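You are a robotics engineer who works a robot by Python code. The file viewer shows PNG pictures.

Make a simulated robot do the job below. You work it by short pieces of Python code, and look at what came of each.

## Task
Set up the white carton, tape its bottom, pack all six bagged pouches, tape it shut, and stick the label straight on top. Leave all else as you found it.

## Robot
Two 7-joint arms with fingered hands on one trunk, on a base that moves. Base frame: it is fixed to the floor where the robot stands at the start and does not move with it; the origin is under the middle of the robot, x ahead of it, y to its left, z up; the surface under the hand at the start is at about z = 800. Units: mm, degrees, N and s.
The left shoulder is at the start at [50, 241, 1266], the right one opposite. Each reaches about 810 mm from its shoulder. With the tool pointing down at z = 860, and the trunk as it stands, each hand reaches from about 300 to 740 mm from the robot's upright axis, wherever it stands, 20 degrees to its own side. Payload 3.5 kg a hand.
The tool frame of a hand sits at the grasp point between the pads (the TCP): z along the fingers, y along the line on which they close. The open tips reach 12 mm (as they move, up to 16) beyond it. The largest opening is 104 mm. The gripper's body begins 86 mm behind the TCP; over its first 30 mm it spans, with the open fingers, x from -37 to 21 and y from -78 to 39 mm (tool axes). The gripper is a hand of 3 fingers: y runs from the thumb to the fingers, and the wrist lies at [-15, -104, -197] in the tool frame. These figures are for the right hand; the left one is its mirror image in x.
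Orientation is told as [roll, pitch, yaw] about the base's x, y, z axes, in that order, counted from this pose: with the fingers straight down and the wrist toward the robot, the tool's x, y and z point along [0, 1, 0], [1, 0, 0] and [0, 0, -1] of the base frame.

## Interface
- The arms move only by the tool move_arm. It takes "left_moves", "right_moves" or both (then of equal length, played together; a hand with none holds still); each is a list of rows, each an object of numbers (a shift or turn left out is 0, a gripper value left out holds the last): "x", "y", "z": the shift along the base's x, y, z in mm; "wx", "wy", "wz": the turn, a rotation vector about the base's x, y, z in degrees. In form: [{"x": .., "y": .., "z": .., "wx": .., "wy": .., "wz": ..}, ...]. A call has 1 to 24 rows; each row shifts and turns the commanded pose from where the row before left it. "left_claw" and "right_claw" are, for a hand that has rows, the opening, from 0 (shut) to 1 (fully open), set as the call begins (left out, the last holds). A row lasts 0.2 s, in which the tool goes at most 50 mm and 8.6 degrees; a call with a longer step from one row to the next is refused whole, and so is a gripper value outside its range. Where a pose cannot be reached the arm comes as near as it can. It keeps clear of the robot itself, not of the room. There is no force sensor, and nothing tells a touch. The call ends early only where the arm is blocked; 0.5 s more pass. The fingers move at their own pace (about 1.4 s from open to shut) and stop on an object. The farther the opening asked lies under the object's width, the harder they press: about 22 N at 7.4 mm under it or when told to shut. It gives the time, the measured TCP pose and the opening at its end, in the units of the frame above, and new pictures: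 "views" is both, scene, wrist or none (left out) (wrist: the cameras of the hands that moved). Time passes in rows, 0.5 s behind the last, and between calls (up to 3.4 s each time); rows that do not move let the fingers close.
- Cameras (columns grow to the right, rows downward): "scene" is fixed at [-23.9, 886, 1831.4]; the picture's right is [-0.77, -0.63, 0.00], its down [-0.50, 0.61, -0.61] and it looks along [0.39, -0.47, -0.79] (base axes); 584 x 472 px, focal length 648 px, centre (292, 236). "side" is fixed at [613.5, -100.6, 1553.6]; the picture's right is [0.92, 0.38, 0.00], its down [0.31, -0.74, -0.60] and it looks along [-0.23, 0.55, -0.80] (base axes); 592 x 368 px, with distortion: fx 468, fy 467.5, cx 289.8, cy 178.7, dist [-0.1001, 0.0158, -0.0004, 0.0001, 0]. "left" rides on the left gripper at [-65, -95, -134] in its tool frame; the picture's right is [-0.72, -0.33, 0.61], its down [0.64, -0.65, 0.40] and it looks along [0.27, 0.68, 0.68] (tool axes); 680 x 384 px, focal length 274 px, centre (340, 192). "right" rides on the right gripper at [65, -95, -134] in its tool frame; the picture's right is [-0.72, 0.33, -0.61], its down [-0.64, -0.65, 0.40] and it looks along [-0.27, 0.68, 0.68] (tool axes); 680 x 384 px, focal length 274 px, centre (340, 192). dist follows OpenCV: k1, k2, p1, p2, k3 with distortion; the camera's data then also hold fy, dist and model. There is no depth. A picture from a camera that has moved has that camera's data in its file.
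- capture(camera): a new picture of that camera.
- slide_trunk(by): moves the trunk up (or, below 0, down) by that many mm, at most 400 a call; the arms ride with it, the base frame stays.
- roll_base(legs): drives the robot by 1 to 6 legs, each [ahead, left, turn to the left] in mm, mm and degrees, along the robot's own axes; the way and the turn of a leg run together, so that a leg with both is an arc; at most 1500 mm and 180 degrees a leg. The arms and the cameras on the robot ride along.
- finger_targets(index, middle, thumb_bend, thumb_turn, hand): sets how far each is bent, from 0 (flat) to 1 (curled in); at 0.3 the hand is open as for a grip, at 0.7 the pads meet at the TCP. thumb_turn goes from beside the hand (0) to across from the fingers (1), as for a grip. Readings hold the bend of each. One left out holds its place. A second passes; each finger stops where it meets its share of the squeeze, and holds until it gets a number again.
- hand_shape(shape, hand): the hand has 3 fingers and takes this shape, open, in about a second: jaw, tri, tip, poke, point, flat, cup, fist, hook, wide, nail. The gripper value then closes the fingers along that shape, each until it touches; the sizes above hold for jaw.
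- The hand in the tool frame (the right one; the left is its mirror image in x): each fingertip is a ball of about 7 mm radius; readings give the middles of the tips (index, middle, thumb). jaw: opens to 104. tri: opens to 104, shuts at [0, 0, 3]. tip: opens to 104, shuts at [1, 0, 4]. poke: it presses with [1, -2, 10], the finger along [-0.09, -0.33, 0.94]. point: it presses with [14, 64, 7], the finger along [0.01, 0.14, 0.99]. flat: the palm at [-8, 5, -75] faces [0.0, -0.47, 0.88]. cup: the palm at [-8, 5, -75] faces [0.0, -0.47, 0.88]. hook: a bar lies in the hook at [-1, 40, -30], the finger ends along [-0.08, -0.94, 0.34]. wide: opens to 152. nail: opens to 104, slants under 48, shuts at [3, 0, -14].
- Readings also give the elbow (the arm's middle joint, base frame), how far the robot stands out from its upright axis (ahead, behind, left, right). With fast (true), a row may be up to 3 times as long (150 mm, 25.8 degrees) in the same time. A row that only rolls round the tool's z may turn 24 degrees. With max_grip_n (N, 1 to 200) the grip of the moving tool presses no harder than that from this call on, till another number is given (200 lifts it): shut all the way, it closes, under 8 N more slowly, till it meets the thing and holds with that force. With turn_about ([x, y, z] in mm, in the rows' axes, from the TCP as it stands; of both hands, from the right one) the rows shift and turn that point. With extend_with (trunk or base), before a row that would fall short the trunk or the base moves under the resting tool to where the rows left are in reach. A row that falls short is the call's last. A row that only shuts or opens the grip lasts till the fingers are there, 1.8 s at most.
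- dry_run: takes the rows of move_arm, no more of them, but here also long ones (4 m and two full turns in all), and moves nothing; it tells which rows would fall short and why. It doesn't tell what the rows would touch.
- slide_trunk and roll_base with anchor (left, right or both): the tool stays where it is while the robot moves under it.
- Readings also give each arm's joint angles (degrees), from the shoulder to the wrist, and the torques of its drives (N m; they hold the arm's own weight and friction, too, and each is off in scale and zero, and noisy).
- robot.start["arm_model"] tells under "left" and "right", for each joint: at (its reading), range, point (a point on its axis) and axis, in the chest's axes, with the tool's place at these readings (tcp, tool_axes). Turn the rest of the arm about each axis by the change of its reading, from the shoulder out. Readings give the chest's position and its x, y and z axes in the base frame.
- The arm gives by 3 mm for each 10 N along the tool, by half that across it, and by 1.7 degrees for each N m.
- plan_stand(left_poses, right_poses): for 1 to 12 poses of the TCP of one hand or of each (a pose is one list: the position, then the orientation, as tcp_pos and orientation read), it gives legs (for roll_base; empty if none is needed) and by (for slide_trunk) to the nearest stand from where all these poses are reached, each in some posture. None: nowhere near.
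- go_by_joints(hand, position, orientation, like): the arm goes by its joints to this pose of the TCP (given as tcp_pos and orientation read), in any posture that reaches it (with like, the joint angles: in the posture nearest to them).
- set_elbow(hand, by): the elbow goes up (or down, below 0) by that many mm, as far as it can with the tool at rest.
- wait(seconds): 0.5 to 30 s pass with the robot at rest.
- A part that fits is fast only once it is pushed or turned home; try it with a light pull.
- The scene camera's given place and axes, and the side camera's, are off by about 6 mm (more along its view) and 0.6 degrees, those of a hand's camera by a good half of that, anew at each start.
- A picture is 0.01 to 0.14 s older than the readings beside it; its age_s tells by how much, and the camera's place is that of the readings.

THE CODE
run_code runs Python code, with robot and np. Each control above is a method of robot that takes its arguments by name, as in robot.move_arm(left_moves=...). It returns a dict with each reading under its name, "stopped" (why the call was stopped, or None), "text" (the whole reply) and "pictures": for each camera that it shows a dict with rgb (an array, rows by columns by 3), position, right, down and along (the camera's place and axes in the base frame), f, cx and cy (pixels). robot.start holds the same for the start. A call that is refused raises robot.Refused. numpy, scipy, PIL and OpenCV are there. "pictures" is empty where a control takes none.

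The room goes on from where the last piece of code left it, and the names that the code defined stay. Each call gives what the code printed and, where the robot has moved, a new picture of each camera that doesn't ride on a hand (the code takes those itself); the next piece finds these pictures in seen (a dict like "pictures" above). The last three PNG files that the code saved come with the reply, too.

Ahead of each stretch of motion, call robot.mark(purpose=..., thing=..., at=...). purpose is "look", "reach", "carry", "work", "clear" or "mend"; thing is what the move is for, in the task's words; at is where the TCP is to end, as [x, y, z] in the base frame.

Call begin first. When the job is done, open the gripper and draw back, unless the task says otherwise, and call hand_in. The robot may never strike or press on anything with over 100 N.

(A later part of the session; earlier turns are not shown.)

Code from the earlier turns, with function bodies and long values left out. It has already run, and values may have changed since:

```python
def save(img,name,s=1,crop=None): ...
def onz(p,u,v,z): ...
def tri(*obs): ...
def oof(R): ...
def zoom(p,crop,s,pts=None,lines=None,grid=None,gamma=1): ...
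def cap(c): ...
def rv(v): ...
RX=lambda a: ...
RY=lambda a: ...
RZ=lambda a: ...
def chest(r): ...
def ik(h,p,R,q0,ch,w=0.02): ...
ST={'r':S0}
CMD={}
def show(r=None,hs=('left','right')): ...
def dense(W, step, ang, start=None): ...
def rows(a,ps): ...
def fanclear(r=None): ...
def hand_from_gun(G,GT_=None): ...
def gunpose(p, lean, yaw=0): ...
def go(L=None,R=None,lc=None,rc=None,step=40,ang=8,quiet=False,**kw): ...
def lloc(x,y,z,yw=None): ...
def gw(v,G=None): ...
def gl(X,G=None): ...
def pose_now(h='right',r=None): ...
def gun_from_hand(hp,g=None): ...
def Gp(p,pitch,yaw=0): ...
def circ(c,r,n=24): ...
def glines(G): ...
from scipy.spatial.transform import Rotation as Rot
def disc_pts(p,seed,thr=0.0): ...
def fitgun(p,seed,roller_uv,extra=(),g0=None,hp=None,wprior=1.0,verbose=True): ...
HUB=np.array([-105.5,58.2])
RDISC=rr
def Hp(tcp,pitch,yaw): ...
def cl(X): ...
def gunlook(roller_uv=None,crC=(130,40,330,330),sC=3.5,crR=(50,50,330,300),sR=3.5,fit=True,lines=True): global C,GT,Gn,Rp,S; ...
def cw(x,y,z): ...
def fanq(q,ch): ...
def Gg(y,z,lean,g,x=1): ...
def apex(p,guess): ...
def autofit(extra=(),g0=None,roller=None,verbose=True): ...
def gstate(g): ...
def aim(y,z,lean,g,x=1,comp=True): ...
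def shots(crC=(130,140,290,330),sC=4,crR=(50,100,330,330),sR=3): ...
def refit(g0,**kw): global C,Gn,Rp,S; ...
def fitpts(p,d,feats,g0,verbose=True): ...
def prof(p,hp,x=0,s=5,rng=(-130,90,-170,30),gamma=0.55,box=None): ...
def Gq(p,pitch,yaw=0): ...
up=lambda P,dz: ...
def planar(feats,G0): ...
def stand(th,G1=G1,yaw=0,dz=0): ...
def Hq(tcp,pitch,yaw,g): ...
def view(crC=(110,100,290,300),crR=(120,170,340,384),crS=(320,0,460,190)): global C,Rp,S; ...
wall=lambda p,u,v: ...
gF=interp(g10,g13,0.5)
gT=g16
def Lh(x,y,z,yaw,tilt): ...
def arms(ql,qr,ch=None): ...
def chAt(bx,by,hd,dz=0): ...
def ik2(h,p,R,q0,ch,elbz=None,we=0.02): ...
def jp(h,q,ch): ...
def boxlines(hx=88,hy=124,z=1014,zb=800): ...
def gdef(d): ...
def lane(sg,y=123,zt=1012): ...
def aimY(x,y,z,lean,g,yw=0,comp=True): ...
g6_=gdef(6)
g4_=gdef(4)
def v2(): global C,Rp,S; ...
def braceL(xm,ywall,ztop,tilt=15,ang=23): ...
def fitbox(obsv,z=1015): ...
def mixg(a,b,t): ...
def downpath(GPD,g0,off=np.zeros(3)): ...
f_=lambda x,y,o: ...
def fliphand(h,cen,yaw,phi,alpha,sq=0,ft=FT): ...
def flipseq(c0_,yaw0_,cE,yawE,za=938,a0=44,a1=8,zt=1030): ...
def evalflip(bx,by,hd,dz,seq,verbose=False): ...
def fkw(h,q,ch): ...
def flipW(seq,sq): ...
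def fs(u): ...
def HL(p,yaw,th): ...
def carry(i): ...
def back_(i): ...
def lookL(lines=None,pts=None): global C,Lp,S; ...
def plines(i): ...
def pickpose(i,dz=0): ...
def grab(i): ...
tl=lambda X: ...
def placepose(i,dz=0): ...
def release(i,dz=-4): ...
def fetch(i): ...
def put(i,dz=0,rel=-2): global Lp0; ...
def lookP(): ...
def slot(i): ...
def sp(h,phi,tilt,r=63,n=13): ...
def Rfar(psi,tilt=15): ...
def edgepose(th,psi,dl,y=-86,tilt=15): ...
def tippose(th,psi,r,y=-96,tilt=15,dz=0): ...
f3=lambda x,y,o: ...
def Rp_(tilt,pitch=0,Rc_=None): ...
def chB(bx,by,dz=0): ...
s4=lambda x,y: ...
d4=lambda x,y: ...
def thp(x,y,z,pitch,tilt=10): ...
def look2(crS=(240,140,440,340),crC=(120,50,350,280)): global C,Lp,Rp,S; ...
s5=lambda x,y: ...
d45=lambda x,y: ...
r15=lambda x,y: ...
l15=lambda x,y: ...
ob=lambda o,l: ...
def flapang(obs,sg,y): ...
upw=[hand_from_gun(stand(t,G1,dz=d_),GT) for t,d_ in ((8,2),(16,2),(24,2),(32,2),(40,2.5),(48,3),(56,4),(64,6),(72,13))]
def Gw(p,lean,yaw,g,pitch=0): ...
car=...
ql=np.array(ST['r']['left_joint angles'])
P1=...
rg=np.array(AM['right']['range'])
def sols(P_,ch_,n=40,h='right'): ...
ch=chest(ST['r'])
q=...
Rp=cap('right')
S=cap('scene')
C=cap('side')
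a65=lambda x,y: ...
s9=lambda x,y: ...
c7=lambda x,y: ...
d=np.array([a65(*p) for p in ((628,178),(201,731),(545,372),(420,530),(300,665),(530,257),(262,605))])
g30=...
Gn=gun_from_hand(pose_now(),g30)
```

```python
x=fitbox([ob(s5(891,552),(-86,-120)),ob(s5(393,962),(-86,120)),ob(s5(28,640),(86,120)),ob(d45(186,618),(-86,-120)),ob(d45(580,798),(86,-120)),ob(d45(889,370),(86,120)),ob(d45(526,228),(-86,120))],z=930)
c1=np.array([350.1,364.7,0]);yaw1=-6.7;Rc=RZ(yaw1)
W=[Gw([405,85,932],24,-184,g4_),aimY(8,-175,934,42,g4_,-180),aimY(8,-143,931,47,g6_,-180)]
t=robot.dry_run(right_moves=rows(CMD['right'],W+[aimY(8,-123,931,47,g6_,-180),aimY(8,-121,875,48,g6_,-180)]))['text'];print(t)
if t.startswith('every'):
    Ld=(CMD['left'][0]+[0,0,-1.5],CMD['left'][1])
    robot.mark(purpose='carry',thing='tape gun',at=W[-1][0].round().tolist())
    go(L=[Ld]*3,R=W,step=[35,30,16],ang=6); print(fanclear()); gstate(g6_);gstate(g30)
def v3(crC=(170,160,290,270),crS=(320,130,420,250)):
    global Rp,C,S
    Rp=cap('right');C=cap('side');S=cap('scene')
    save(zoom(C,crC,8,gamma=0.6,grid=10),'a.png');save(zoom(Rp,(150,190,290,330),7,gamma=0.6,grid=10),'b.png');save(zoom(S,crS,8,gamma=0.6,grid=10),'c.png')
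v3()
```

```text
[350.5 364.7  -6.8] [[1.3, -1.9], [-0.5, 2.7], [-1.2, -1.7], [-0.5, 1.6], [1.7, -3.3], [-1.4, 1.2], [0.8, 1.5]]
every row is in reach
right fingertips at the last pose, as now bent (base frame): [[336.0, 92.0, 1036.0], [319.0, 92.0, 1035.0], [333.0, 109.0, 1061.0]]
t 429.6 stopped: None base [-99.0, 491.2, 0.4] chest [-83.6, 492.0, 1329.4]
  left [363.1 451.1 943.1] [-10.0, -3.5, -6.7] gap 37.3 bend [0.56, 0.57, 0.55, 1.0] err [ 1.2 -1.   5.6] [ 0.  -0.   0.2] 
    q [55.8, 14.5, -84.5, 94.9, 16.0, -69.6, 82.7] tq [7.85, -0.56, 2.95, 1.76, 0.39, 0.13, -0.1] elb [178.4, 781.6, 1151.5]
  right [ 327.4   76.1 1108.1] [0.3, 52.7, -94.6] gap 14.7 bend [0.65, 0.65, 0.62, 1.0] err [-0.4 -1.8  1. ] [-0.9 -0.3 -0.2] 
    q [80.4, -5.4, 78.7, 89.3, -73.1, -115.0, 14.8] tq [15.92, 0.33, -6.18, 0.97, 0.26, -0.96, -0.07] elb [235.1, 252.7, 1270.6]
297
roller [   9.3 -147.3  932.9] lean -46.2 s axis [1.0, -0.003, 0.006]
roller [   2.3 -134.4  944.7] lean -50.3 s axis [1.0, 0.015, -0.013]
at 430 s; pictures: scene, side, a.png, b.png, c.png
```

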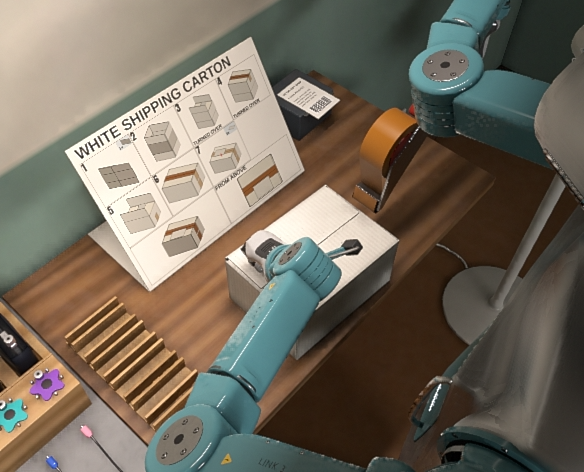

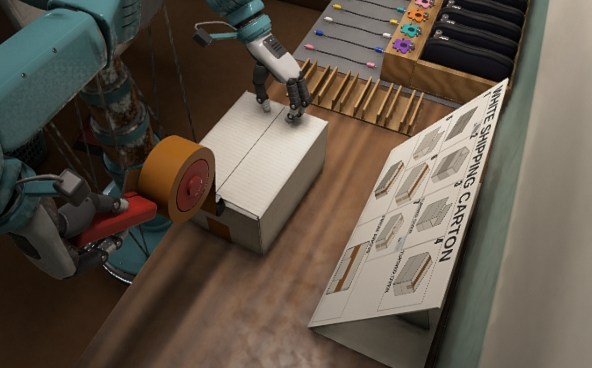

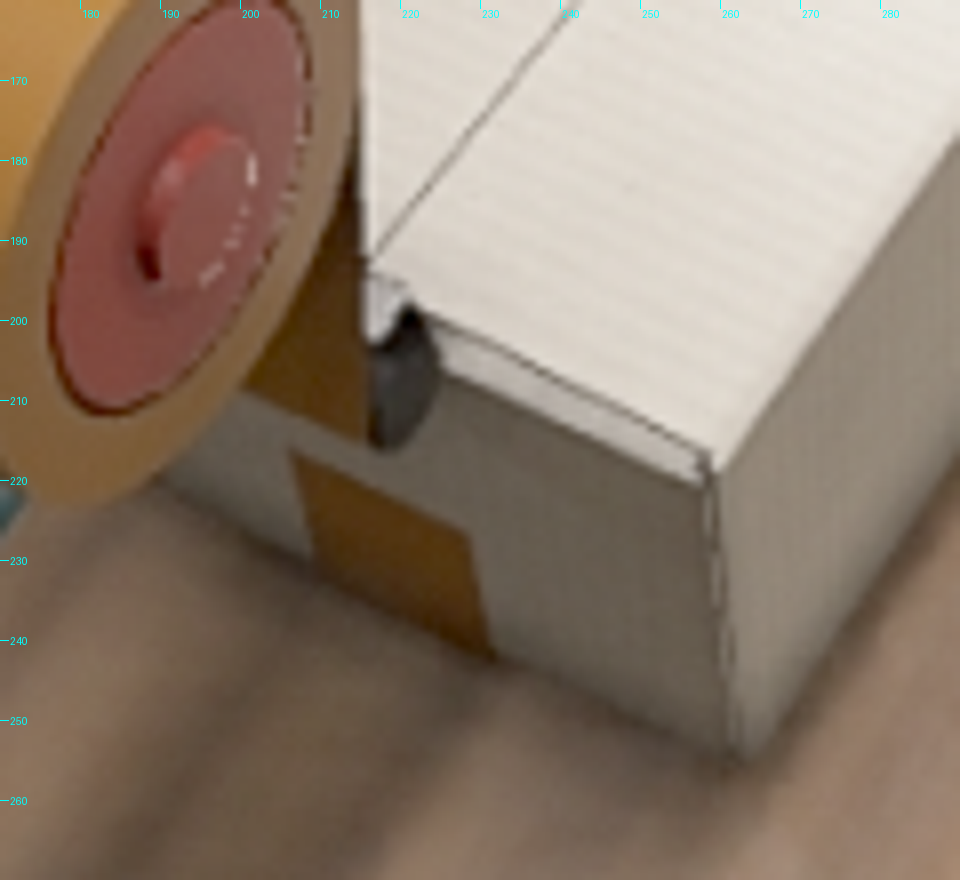

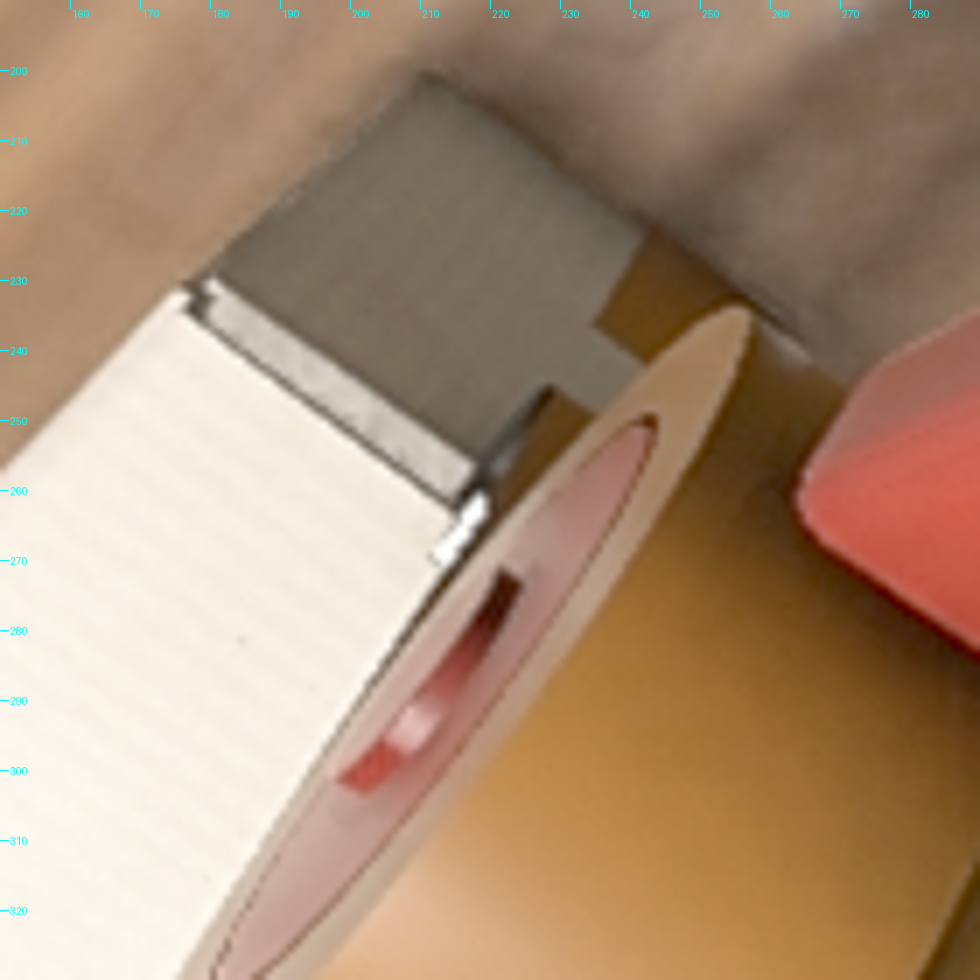

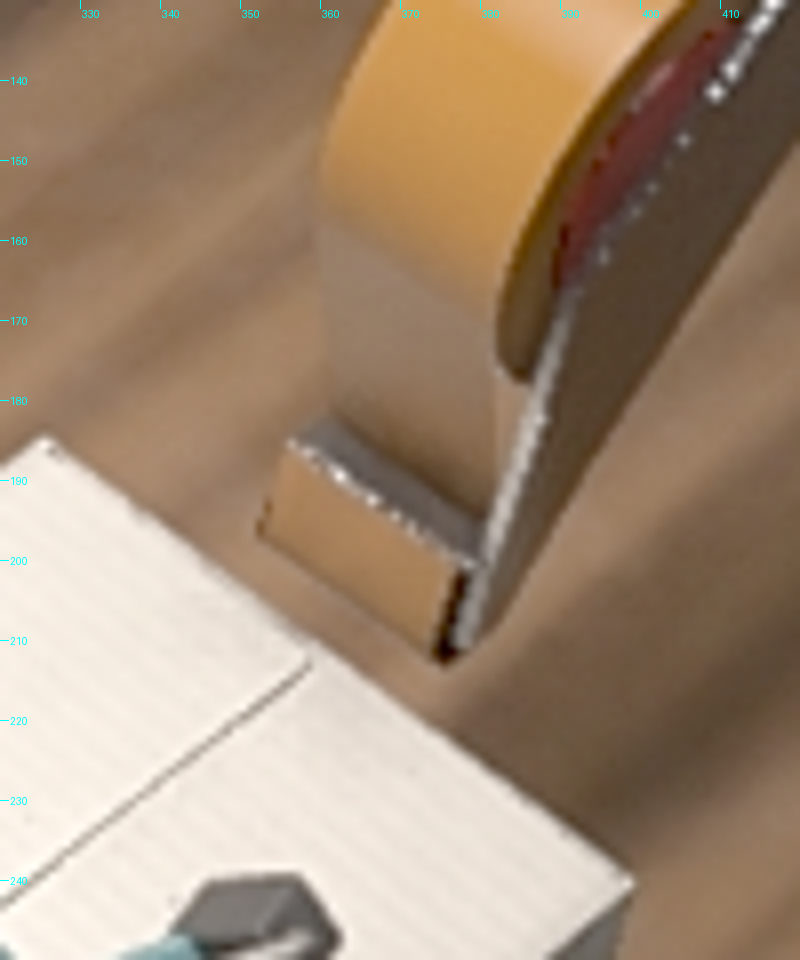

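```python
c8=lambda x,y:(C,170+x/8,160+y/8); r7=lambda x,y:(Rp,150+x/7,190+y/7); s8=lambda x,y:(S,320+x/8,130+y/8)
X,e=tri(c8(402,388),r7(508,445)); print('roller end',cl(X),e)
print('wall top edge',cl(onz(*c8(440,372),927)),cl(onz(*c8(700,486),927)),cl(onz(*r7(210,278),927)),cl(onz(*r7(470,468),927)),'foot',cl(onz(*c8(497,660),800)),cl(onz(*r7(645,232),800)))
X,e=tri(c8(470,535),r7(597,325)); print('bottom tail corner',cl(X),e)
X,e=tri(c8(716,470),r7(180,290),s8(47,437)); print('corner',cl(X),e)
d=np.array([r7(*p)[1:] for p in ((655,417),(590,565),(450,745),(340,880),(560,497))])
g31=fitpts(Rp,d,[(Rp,[0,0,27],r7(508,445)[1:]),(C,[0,0,27],c8(402,388)[1:]),(C,[-105.5,58.2,28.5],c8(207,215)[1:])],g30); gstate(g31); print('vs gF',Rot.from_matrix(g31[1]@gF[1].T).as_rotvec(degrees=True))
```

```text
roller end [  28. -140.  942.] [1.3 1.3]
wall top edge [  24.9 -124.5  927. ] [  84.3 -122.   927. ] [  84.2 -123.9  927. ] [  28.5 -124.   927. ] foot [  21.6 -121.5  800. ] [  22.5 -121.4  800. ]
bottom tail corner [  21.3 -122.2  854.8] [0.9 0.9]
corner [  86.6 -118.8  928.8] [0.8 1.  0.9]
grip [-220.1   26.6    1.6] rot [  0.  -35.8   4.2] res [ 0.8  0.4  0.4  0.1  0.  -0.4  0.7 -0.3  1.3 -0.   0.7  0.2  0.2  0.5 -0.4  0.  -0.   0. ]
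tips in gun [[-214.9   13.7    9.1]
 [-216.    13.2   -8.3]
 [-218.8   45.6    2. ]]
roller [   1.3 -141.6  943. ] lean -48.7 s axis [0.999, 0.03, -0.022]
vs gF [-0.1 -2.5  3.4]
at 430 s; pictures: none, as the robot has not moved
```

```python
W=[aimY(7,-139,913,47,g6_,-180),aimY(7,-131,919,47,g6_,-180),aimY(7,-123,928,47,g6_,-180)]
robot.mark(purpose='work',thing='tape on the top, right end wall',at=aimY(7,-121,875,48,g6_,-180)[0].round().tolist())
go(R=W,step=[12,8,8]); show(hs=['left']); print(ST['r']['right_fingertips']); v3()
```

```text
t 431.3 stopped: None base [-99.0, 491.2, 0.4] chest [-83.4, 492.8, 1330.6]
  right [ 329.    94.  1105.2] [0.5, 51.5, -94.7] gap 15.8 bend [0.64, 0.64, 0.62, 1.0] err [-0.1 -3.9  1.1] [-2.1 -0.3 -0.4] 
    q [79.7, -9.2, 77.9, 92.8, -73.2, -114.3, 15.4] tq [16.28, -2.07, -5.08, 0.74, 0.65, -2.26, -0.06] elb [233.2, 275.4, 1264.4]
t 431.3 stopped: None base [-99.0, 491.2, 0.4] chest [-83.4, 492.8, 1330.6]
  left [363.1 451.  943.1] [-9.9, -3.5, -6.7] gap 37.3 bend [0.56, 0.57, 0.55, 1.0] err [ 1.2 -1.1  5.6] [ 0.1 -0.   0.2] 
    q [55.8, 14.6, -84.5, 94.9, 16.0, -69.6, 82.7] tq [8.02, -0.54, 2.98, 2.33, 0.5, 0.19, -0.11] elb [178.4, 781.6, 1151.5]
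[[8.7, 15.5, 4.2], [-10.3, 14.9, 3.6], [2.4, -15.8, 0.9]]
at 431 s; pictures: scene, side, a.png, b.png, c.png
```

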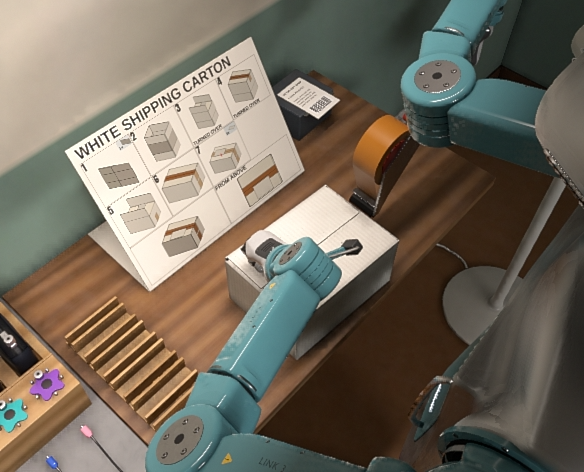

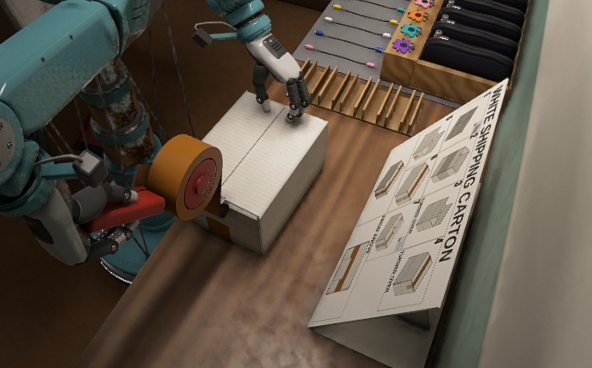

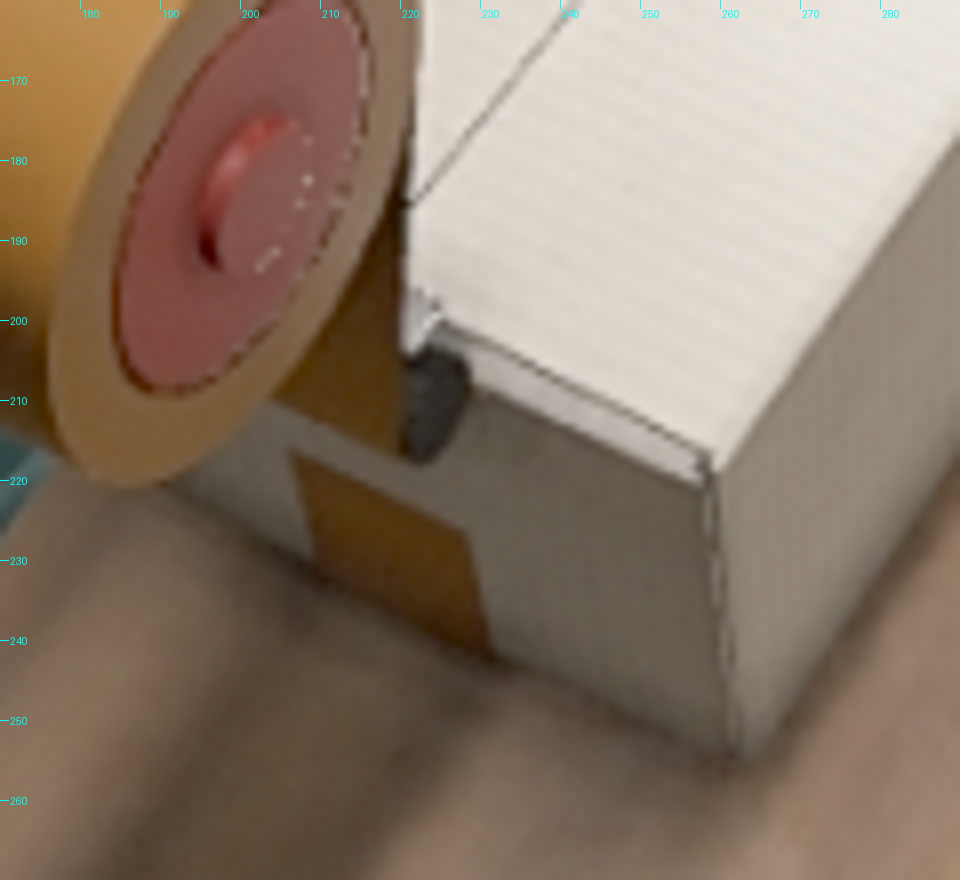

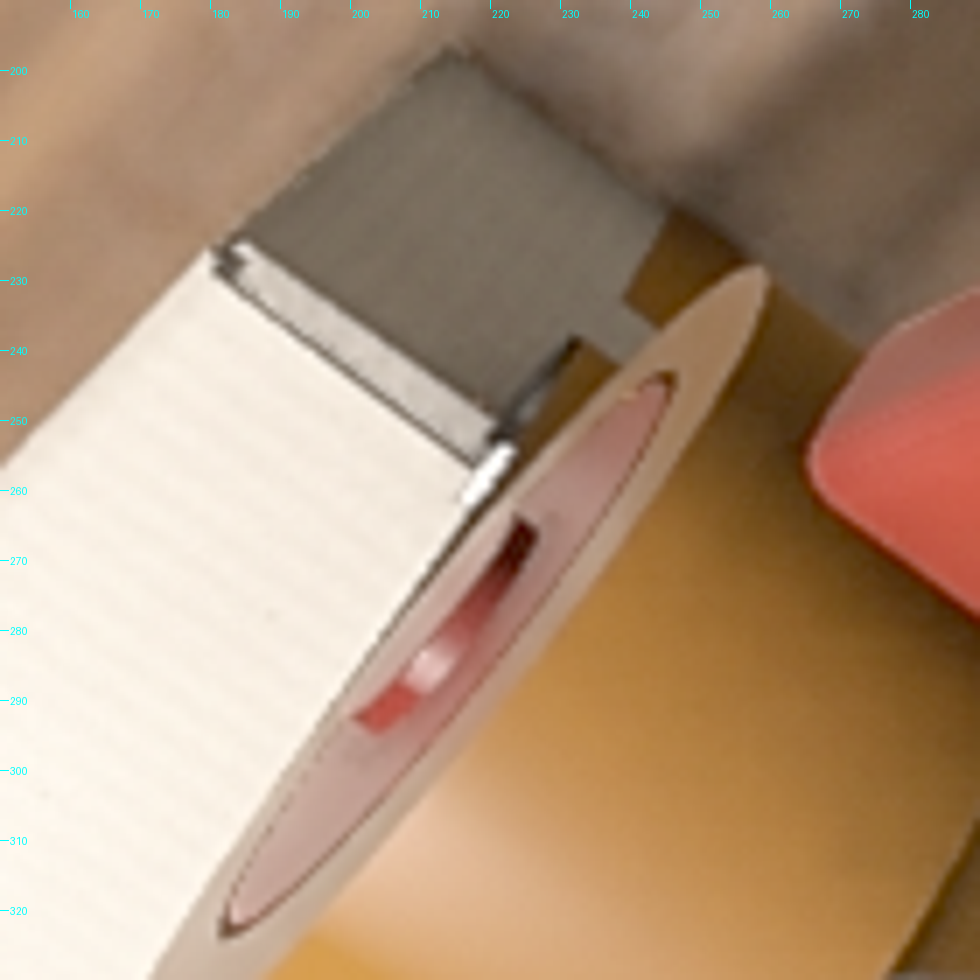

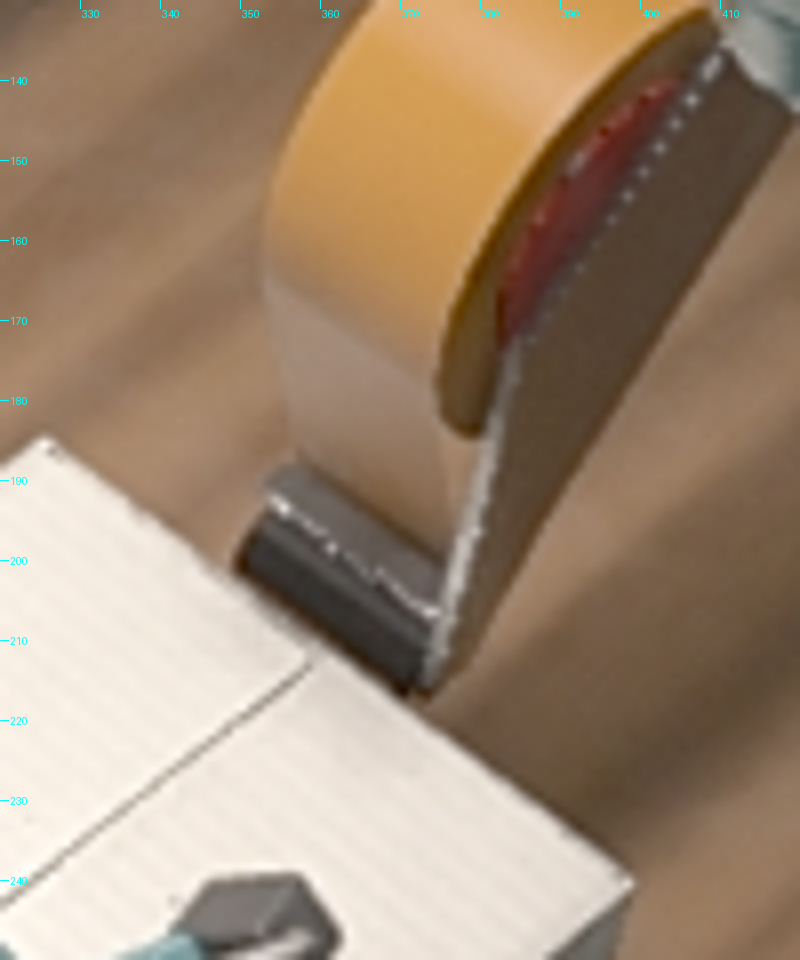

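```python
X,e=tri(c8(438,405),r7(535,392)); print('roller end',cl(X),e)
zc=cl(X)[2]; dzc=928-zc
W=[aimY(6.5,-122,905,47.5,g6_,-180),aimY(6.5,-121,864+dzc,48,g6_,-180)]
go(R=W,step=10); show(hs=['left']); print(fanclear()); v3(crC=(170,170,290,280))
```

```text
roller end [  29.3 -132.2  927.2] [0.8 0.8]
t 433.3 stopped: None base [-99.0, 491.2, 0.4] chest [-83.3, 492.9, 1330.6]
  right [ 327.7   93.3 1040.4] [0.0, 52.1, -95.0] gap 16.5 bend [0.63, 0.64, 0.62, 1.0] err [-0.8 -3.6  2. ] [-2.4  0.1 -0.3] 
    q [74.0, -8.9, 83.1, 89.8, -66.9, -108.2, 16.9] tq [15.28, -1.31, -4.28, 0.82, 0.86, -2.43, -0.1] elb [223.1, 273.1, 1230.8]
t 433.3 stopped: None base [-99.0, 491.2, 0.4] chest [-83.3, 492.9, 1330.6]
  left [363.1 451.  943.1] [-9.9, -3.5, -6.7] gap 37.3 bend [0.56, 0.57, 0.55, 1.0] err [ 1.2 -1.1  5.6] [ 0.1 -0.   0.2] 
    q [55.8, 14.6, -84.5, 95.0, 16.1, -69.6, 82.7] tq [7.9, -0.72, 2.97, 1.93, 0.41, 0.2, -0.08] elb [178.4, 781.6, 1151.5]
272
at 433 s; pictures: scene, side, a.png, b.png, c.png
```

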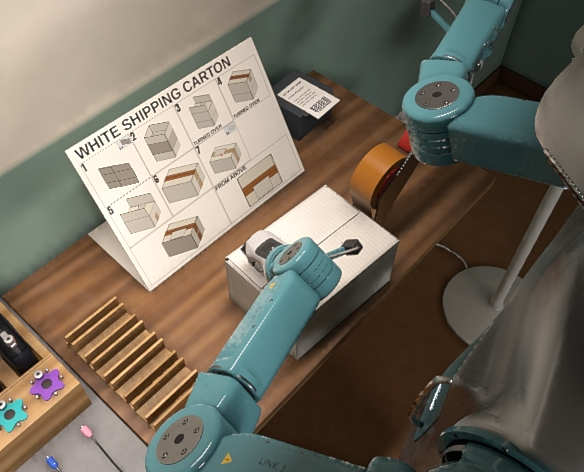

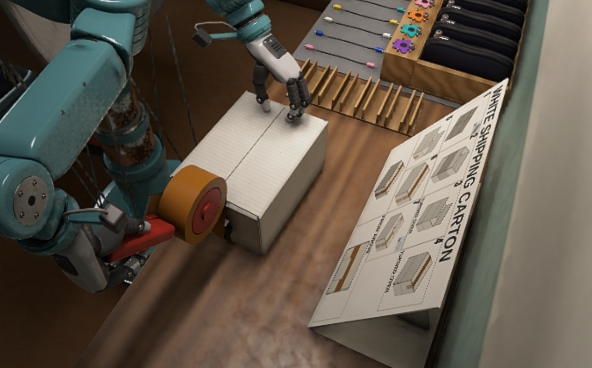

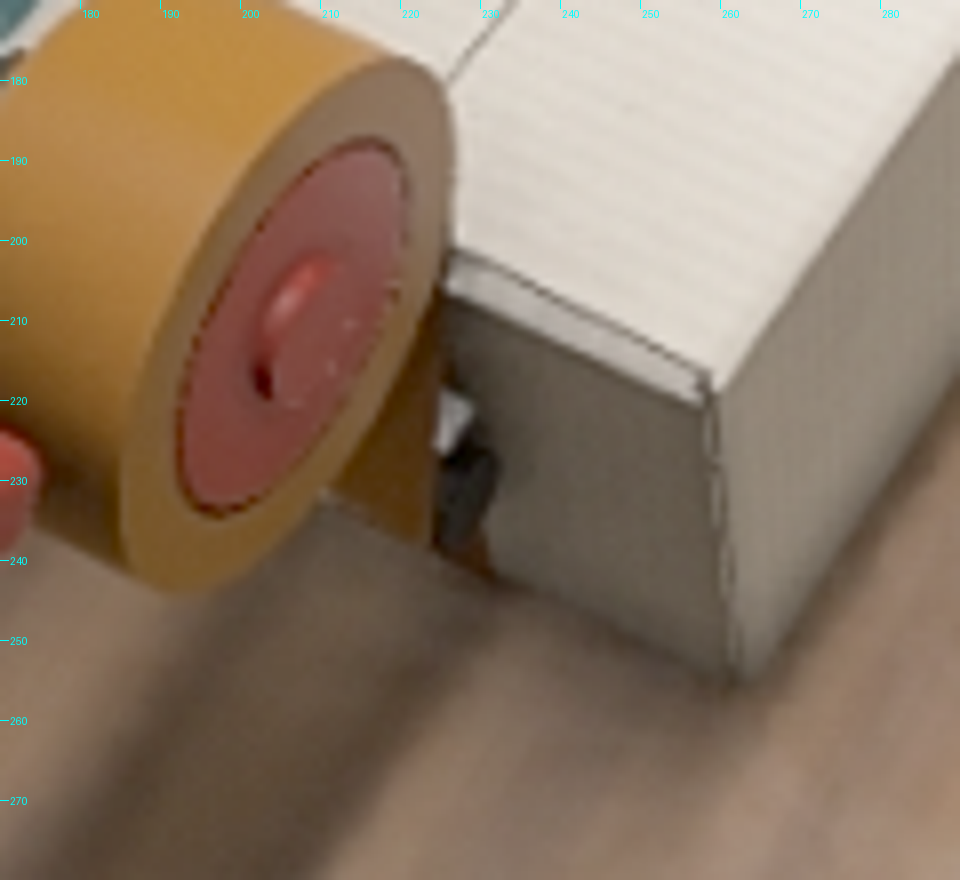

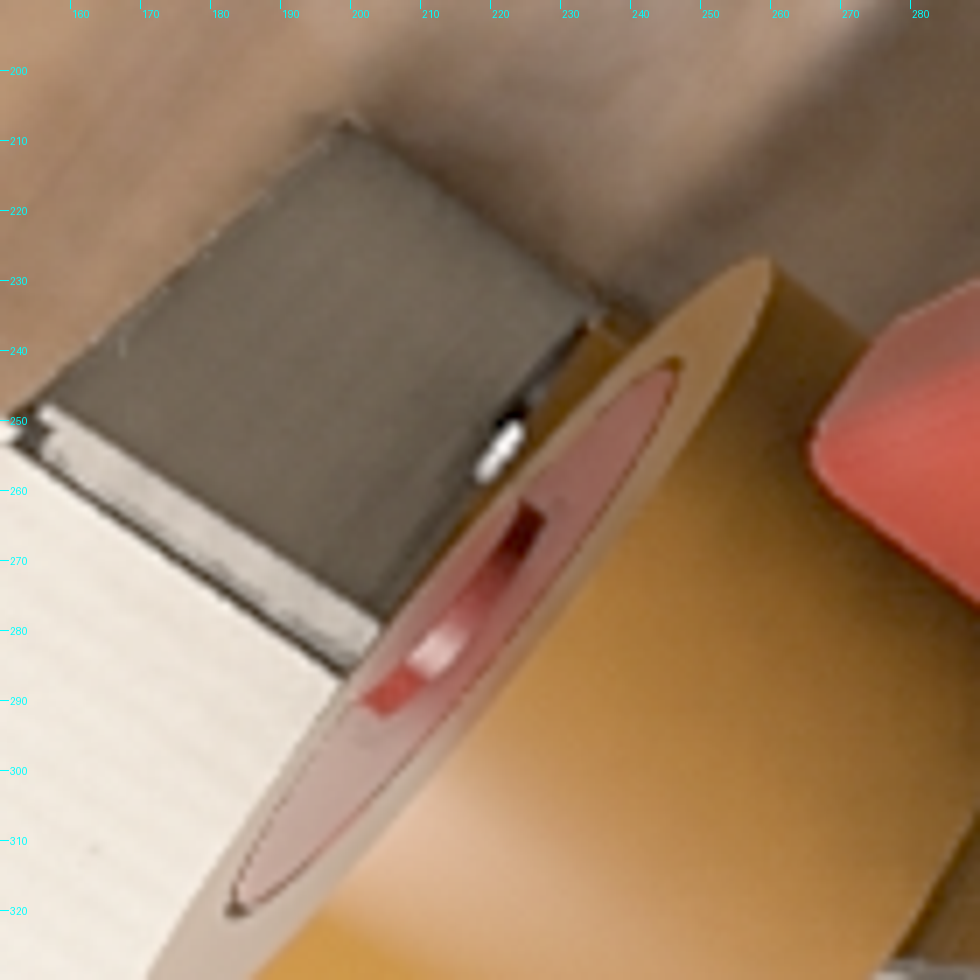

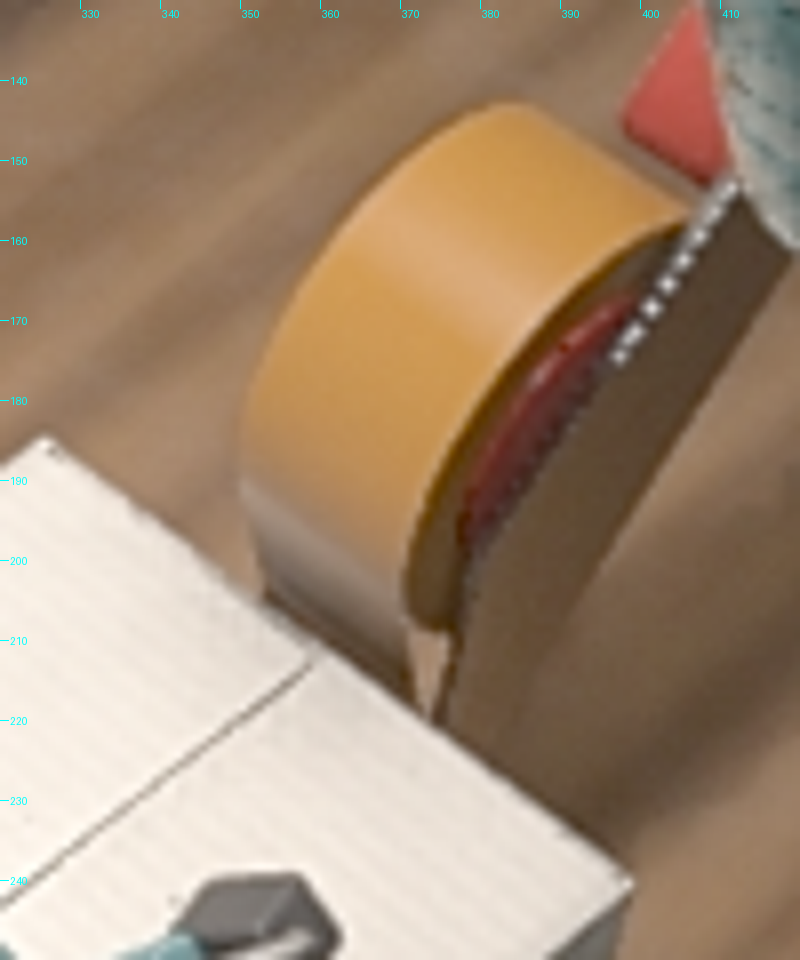

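```python
Wc=[aimY(6.5,-122,868,39,g6_,-180),aimY(6.5,-124,872,29,g6_,-180)]
print(robot.dry_run(right_moves=rows(CMD['right'],Wc))['text'])
def chain(W,q=None,ch_=None,ql_=None,start=None):
    ch_=ch_ or chest(ST['r']); q=np.array(ST['r']['right_joint angles'] if q is None else q,float); ql_=np.array(ST['r']['left_joint angles'] if ql_ is None else ql_)
    for P_ in dense({'right':W},40,8.3,start)['right']:
        q,e=ik('right',*P_,q,ch_)
        if any(np.allclose(P_[0],w[0]) for w in W) or e>2: print('   ',P_[0].round(),q.round(),'%.1f'%e,*jp('right',q,ch_),'fan',fanq(q,ch_)[0],'arms',arms(ql_,q,ch_)[0])
    return q
chain(Wc)
turn=[aimY(4,-160,872,40,g4_,-180),aimY(0,-215,885,28,g4_,-175),aimY(0,-265,905,15,g30,-150),aimY(0,-270,930,10,g30,-100),aimY(0,-235,960,12,g30,-50),aimY(0,-170,972,16,g30,-10),aimY(1,-113,960,18,gF,0),aimY(1,-113,941.5,18,gT,0),aimY(1,25,941.5,20,gT,0)]
print(robot.dry_run(right_moves=rows(CMD['right'],turn))['text']); q=chain(turn)
```

```text
every row is in reach
right fingertips at the last pose, as now bent (base frame): [[342.0, 146.0, 1072.0], [324.0, 147.0, 1072.0], [339.0, 171.0, 1092.0]]
    [ 332.  124. 1063.] [ 99. -17. 107.  97. -92. -82.  15.] 0.0 [ 233.  315. 1351.] [ 313.   58. 1275.] fan 332 arms 299.0
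    [ 336.  157. 1084.] [ 122.  -19.  133.  104. -116.  -54.   30.] 0.0 [ 201.  332. 1456.] [ 321.  128. 1306.] fan 405 arms 325.0
right hand would fall short: row 7, 8, 9 (row 7: joint 2, 3 at its end (1 is at the shoulder); short by 45.0 mm and 7.0 degrees; another posture of the arm reaches the last pose; with extend_with the robot looks for a place from which the rows are in reach)
right fingertips at the last pose, as now bent (base frame): [[348.0, 452.0, 1157.0], [366.0, 452.0, 1158.0], [353.0, 422.0, 1165.0]]
    [ 324.   84. 1064.] [ 93. -12. 100.  94. -89. -87.  13.] 0.0 [ 238.  288. 1328.] [ 306.   21. 1278.] fan 304 arms 302.0
    [ 326.   71. 1099.] [ 107.  -16.  109.   97. -104.  -69.   13.] 0.0 [ 228.  309. 1395.] [ 314.   53. 1321.] fan 355 arms 338.0
    [ 336.   74. 1131.] [ 129.  -16.  131.  106. -121.  -37.   -2.] 0.0 [ 187.  316. 1490.] [ 305.  104. 1350.] fan 405 arms 407.0
    [ 332.   97. 1158.] [138. -14. 134. 113. -98. -41. -73.] 0.0 [ 161.  305. 1527.] [ 270.   98. 1373.] fan 405 arms 406.0
    [ 337.  146. 1187.] [ 138.  -15.  133.  104. -107.  -64. -107.] 0.0 [ 159.  310. 1528.] [ 303.  104. 1404.] fan 438 arms 371.0
    [ 336.  232. 1197.] [ 143.  -21.  145.  100. -120.  -71. -124.] 0.8 [ 141.  346. 1534.] [ 342.  191. 1417.] fan 521 arms 297.0
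    [ 338.  263. 1191.] [ 140.  -21.  145.   96. -118.  -76. -127.] 19.3 [ 151.  346. 1523.] [ 358.  197. 1408.] fan 525 arms 277.0
    [ 340.  295. 1184.] [ 136.  -21.  145.   91. -116.  -81. -129.] 37.6 [ 162.  346. 1510.] [ 376.  205. 1398.] fan 533 arms 258.0
    [ 339.  294. 1175.] [ 136.  -21.  145.   94. -113.  -81. -134.] 29.1 [ 164.  346. 1508.] [ 368.  200. 1385.] fan 519 arms 250.0
    [ 339.  293. 1165.] [ 135.  -21.  145.   96. -110.  -81. -139.] 20.3 [ 166.  346. 1505.] [ 361.  196. 1372.] fan 506 arms 241.0
    [ 343.  329. 1165.] [ 131.  -21.  145.   90. -108.  -86. -134.] 40.8 [ 177.  346. 1491.] [ 386.  209. 1365.] fan 521 arms 223.0
    [ 347.  365. 1165.] [ 127.  -21.  145.   80. -107.  -90. -127.] 59.9 [ 189.  346. 1471.] [ 418.  230. 1359.] fan 548 arms 206.0
    [ 352.  402. 1164.] [ 120.  -21.  145.   64. -108.  -95. -114.] 75.5 [ 203.  346. 1442.] [ 459.  272. 1356.] fan 551 arms 189.0
    [ 356.  438. 1164.] [ 109.  -21.  145.   31. -114. -100.  -88.] 82.8 [ 220.  346. 1386.] [ 498.  374. 1364.] fan 549 arms 168.0
at 433 s; pictures: scene, side
```

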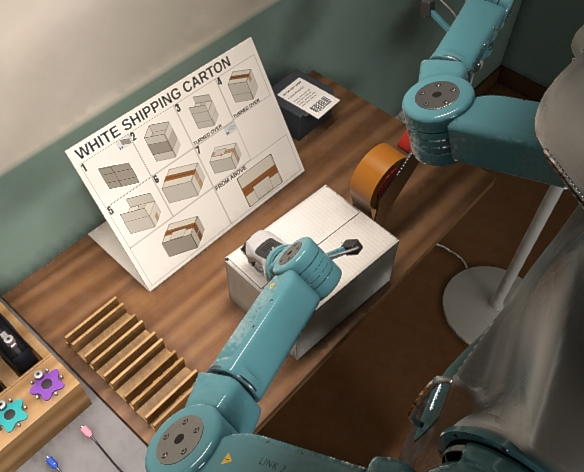

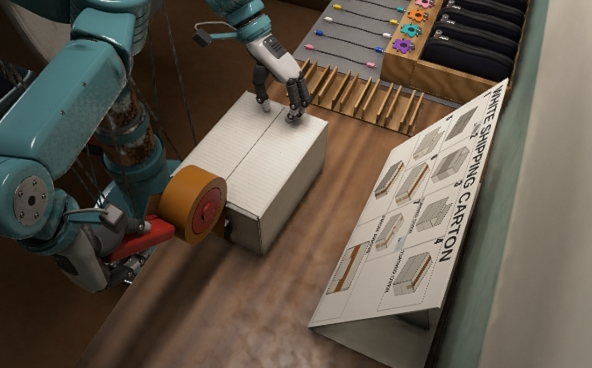

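```python
ch=chest(ST['r'])
for P_ in (turn[6],turn[8]):
    print(P_[0].round(),np.round(oof(P_[1])))
    for q in sols(P_,ch,30):
        if q[0]>0 and q[5]<0: print('    ',q.round(),jp('right',q,ch),fanq(q,ch)[0],'margin',np.minimum(q-rg[:,0],rg[:,1]-q).min().round())
def gunw(q,ch_,g=g30):
    G=gun_from_hand(fkw('right',q,ch_),g); return G
qa=np.array(ST['r']['right_joint angles']); P_a=aimY(4,-185,868,44,g4_,-180); qa,e=ik('right',*P_a,qa,ch); print(qa,e)
qz,e=ik('right',*turn[6],np.array([70,25,-50,95,70,-100,-40.]),ch); qz,e=ik('right',*turn[6],qz,ch); print(qz,e)
for t in np.linspace(0,1,11):
    q=qa+(qz-qa)*t; G=gunw(q,ch); P_=fkw('right',q,ch); print(round(t,1),'tcp',P_[0].round(),np.round(oof(P_[1])),'roller',cl(G[0]).round(),'a',G[1][:,0].round(2).tolist(),fanq(q,ch)[0],*jp('right',q,ch))
```

```text
[ 340.  295. 1184.] [-1. 19. 84.]
     [109.  47. -98. 100. 110. -76. -33.] (array([ 157.,   52., 1389.]), array([ 346.,  258., 1405.])) 368 margin 39.0
[ 356.  438. 1164.] [-1. 12. 88.]
     [ 88.  26. -73.  91.  95. -81. -24.] (array([ 221.,  146., 1312.]), array([ 365.,  377., 1379.])) 399 margin 34.0
[ 85.   -2.9  93.6  85.4 -80.5 -96.7  11.9] 0.003967648716491728
[ 86.8  44.9 -67.4 100.4  97.1 -92.  -28.9] 0.004113871406058918
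0.0 tcp [ 320.   46. 1051.] [ -0.  49. -95.] roller [  -3. -178.  877.] a [0.06, 0.72, -0.69] 255 [ 237.  240. 1287.] [ 300.  -31. 1260.]
0.1 tcp [ 367.  -37. 1145.] [ 22.  31. -79.] roller [ 117. -300.  949.] a [0.29, 0.51, -0.81] 291 [ 236.  216. 1296.] [ 280.  -56. 1350.]
0.2 tcp [ 399.  -85. 1263.] [ 33.   9. -70.] roller [ 208. -393. 1071.] a [0.48, 0.27, -0.83] 350 [ 234.  193. 1305.] [ 260.  -53. 1435.]
0.3 tcp [ 421.  -85. 1384.] [ 35. -14. -60.] roller [ 270. -430. 1213.] a [0.61, 0.07, -0.79] 405 [ 230.  174. 1313.] [ 245.  -26. 1508.]
0.4 tcp [ 439.  -37. 1483.] [ 26. -35. -45.] roller [ 308. -403. 1338.] a [0.7, -0.06, -0.71] 411 [ 225.  156. 1319.] [ 238.   19. 1563.]
0.5 tcp [ 456.   45. 1536.] [  4. -47. -15.] roller [ 328. -324. 1409.] a [0.74, -0.14, -0.65] 399 [ 219.  139. 1324.] [ 243.   75. 1595.]
0.6 tcp [ 470.  139. 1533.] [-23. -42.  19.] roller [ 332. -222. 1407.] a [0.74, -0.16, -0.65] 386 [ 212.  124. 1326.] [ 257.  134. 1602.]
0.7 tcp [ 474.  223. 1477.] [-35. -26.  42.] roller [ 312. -132. 1332.] a [0.68, -0.17, -0.72] 373 [ 204.  108. 1326.] [ 280.  187. 1584.]
0.8 tcp [ 457.  278. 1383.] [-34.  -7.  56.] roller [ 256.  -80. 1207.] a [0.54, -0.19, -0.82] 359 [ 195.   92. 1324.] [ 307.  229. 1542.]
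0.9 tcp [ 412.  300. 1277.] [-22.   9.  70.] roller [ 154.  -75. 1069.] a [0.31, -0.23, -0.92] 343 [ 184.   76. 1321.] [ 331.  253. 1480.]
1.0 tcp [ 340.  295. 1184.] [-1. 19. 84.] roller [   8. -107.  962.] a [-0.01, -0.28, -0.96] 326 [ 171.   59. 1316.] [ 346.  258. 1405.]
at 433 s; pictures: none, as the robot has not moved
```

```python
def Gt(x,y,z,tx,pitch,yw,g):
    R=Rc@RY(pitch)@RX(tx)@gunpose([0,0,0],0,yw)[1]; p,R=hand_from_gun((cw(x,y,z),R),g); return (p+[0,0,2.],R)
turn=[aimY(5,-160,866,46,g4_,-180),Gt(35,-225,870,33,-8,-168,g4_),Gt(75,-270,885,18,-16,-135,g30),Gt(90,-270,910,6,-18,-95,g30),Gt(65,-230,945,-4,-12,-50,g30),Gt(20,-165,968,-13,-4,-14,g30),aimY(1,-113,960,18,gF,0),aimY(1,-113,941.5,18,gT,0),aimY(1,25,941.5,20,gT,0)]
print(robot.dry_run(right_moves=rows(CMD['right'],turn))['text']); q=chain(turn)
D_=dense({'right':turn[:7]},40,8.3)['right']; print(len(D_)); print(robot.dry_run(right_moves=rows(CMD['right'],D_[1::2]+turn[7:]))['text'])
```

```text
every row is in reach
right fingertips at the last pose, as now bent (base frame): [[348.0, 452.0, 1157.0], [366.0, 452.0, 1158.0], [353.0, 422.0, 1165.0]]
    [ 323.   64. 1045.] [ 85.  -5.  95.  87. -80. -97.  12.] 0.0 [ 237.  250. 1286.] [ 302.  -20. 1251.] fan 258 arms 308.0
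    [ 317.   43. 1073.] [101. -10. 107. 105. -79. -74. -12.] 0.0 [ 238.  277. 1362.] [ 253.    9. 1284.] fan 280 arms 333.0
    [ 312.   49. 1094.] [116.  -9. 123. 126. -48. -64. -78.] 0.0 [ 220.  279. 1436.] [ 178.   55. 1273.] fan 298 arms 385.0
    [ 313.   80. 1116.] [ 121.   -9.  126.  132.  -43.  -79. -125.] 0.0 [ 212.  277. 1456.] [ 157.   69. 1276.] fan 312 arms 399.0
    [ 319.  139. 1161.] [ 137.  -14.  130.  126.  -75.  -69. -146.] 0.0 [ 163.  305. 1525.] [ 209.   91. 1350.] fan 374 arms 367.0
    [ 328.  228. 1192.] [ 147.  -21.  145.  110. -110.  -65. -134.] 3.0 [ 126.  346. 1547.] [ 301.  177. 1409.] fan 493 arms 299.0
    [ 334.  261. 1188.] [ 142.  -21.  145.  102. -113.  -73. -132.] 20.9 [ 144.  346. 1531.] [ 336.  187. 1404.] fan 508 arms 278.0
    [ 340.  295. 1184.] [ 136.  -21.  145.   91. -116.  -81. -129.] 37.6 [ 162.  346. 1510.] [ 376.  205. 1398.] fan 533 arms 258.0
    [ 339.  294. 1175.] [ 136.  -21.  145.   94. -113.  -81. -134.] 29.1 [ 164.  346. 1508.] [ 368.  200. 1385.] fan 519 arms 250.0
    [ 339.  293. 1165.] [ 135.  -21.  145.   96. -110.  -81. -139.] 20.3 [ 166.  346. 1505.] [ 361.  196. 1372.] fan 506 arms 241.0
    [ 343.  329. 1165.] [ 131.  -21.  145.   90. -108.  -86. -134.] 40.8 [ 177.  346. 1491.] [ 386.  209. 1365.] fan 521 arms 223.0
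    [ 347.  365. 1165.] [ 127.  -21.  145.   80. -107.  -90. -127.] 59.9 [ 189.  346. 1471.] [ 418.  230. 1359.] fan 548 arms 206.0
    [ 352.  402. 1164.] [ 120.  -21.  145.   64. -108.  -95. -114.] 75.5 [ 203.  346. 1442.] [ 459.  272. 1356.] fan 551 arms 189.0
    [ 356.  438. 1164.] [ 109.  -21.  145.   31. -114. -100.  -88.] 82.8 [ 220.  346. 1386.] [ 498.  374. 1364.] fan 549 arms 168.0
28
every row is in reach
right fingertips at the last pose, as now bent (base frame): [[348.0, 452.0, 1157.0], [366.0, 452.0, 1158.0], [353.0, 422.0, 1166.0]]
at 433 s; pictures: scene, side
```

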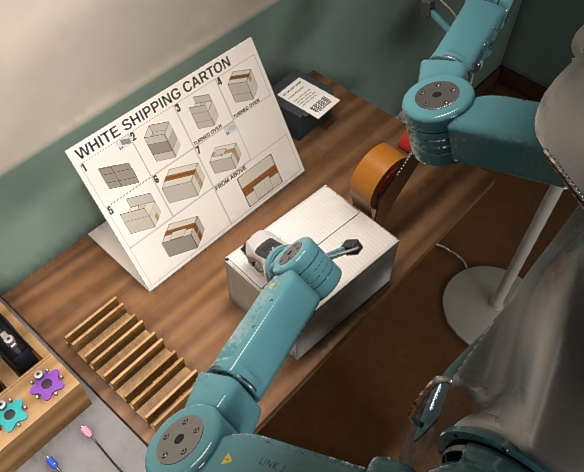

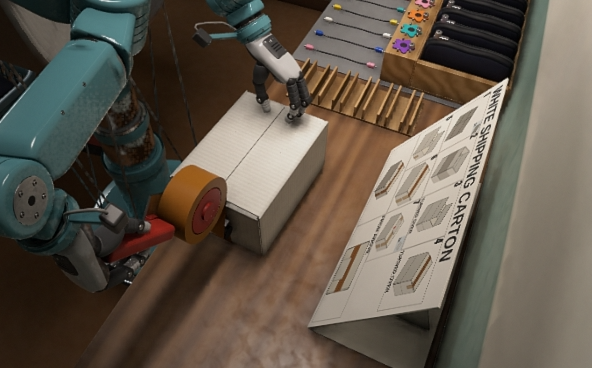

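```python
robot.mark(purpose='work',thing='tape on the top, right end wall',at=turn[2][0].round().tolist())
go(R=turn[:3],step=[15,22,25],ang=8.3); show(hs=['left']); print(fanclear())
D_=dense({'right':turn[3:7]},45,8.4)['right']; print(len(D_)); print(robot.dry_run(right_moves=rows(CMD['right'],D_))['text'])
Rp=cap('right');C=cap('side');S=cap('scene')
save(zoom(C,(140,160,300,330),6,gamma=0.6,grid=10),'a.png');save(zoom(Rp,(0,100,340,384),3,gamma=0.6,grid=10),'b.png');save(zoom(S,(300,60,440,250),5,gamma=0.6,grid=10),'c.png')
```

```text
t 436.0 stopped: None base [-99.0, 491.2, 0.4] chest [-83.4, 492.4, 1328.2]
  right [ 310.3   48.3 1093.2] [23.8, 2.8, -46.8] gap 15.4 bend [0.65, 0.65, 0.62, 1.0] err [-2.1 -0.5 -0.5] [ 0.2  0.1 -0.1] 
    q [37.8, -5.6, 52.6, 125.8, -7.1, -109.6, -4.2] tq [12.12, 2.87, -3.13, 4.17, 0.83, 0.64, 0.16] elb [126.1, 260.8, 1091.5]
t 436.0 stopped: None base [-99.0, 491.2, 0.4] chest [-83.4, 492.4, 1328.2]
  left [363.1 451.1 943.1] [-10.0, -3.5, -6.7] gap 37.5 bend [0.56, 0.57, 0.55, 1.0] err [ 1.2 -1.   5.6] [ 0.  -0.   0.2] 
    q [55.8, 14.6, -84.4, 95.1, 16.1, -69.7, 82.7] tq [8.02, -0.1, 3.12, 2.1, 0.39, 0.01, -0.1] elb [178.2, 782.3, 1149.3]
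297
19
every row is in reach
right fingertips at the last pose, as now bent (base frame): [[336.0, 306.0, 1176.0], [351.0, 306.0, 1177.0], [337.0, 278.0, 1186.0]]
at 436 s; pictures: scene, side, a.png, b.png, c.png
```

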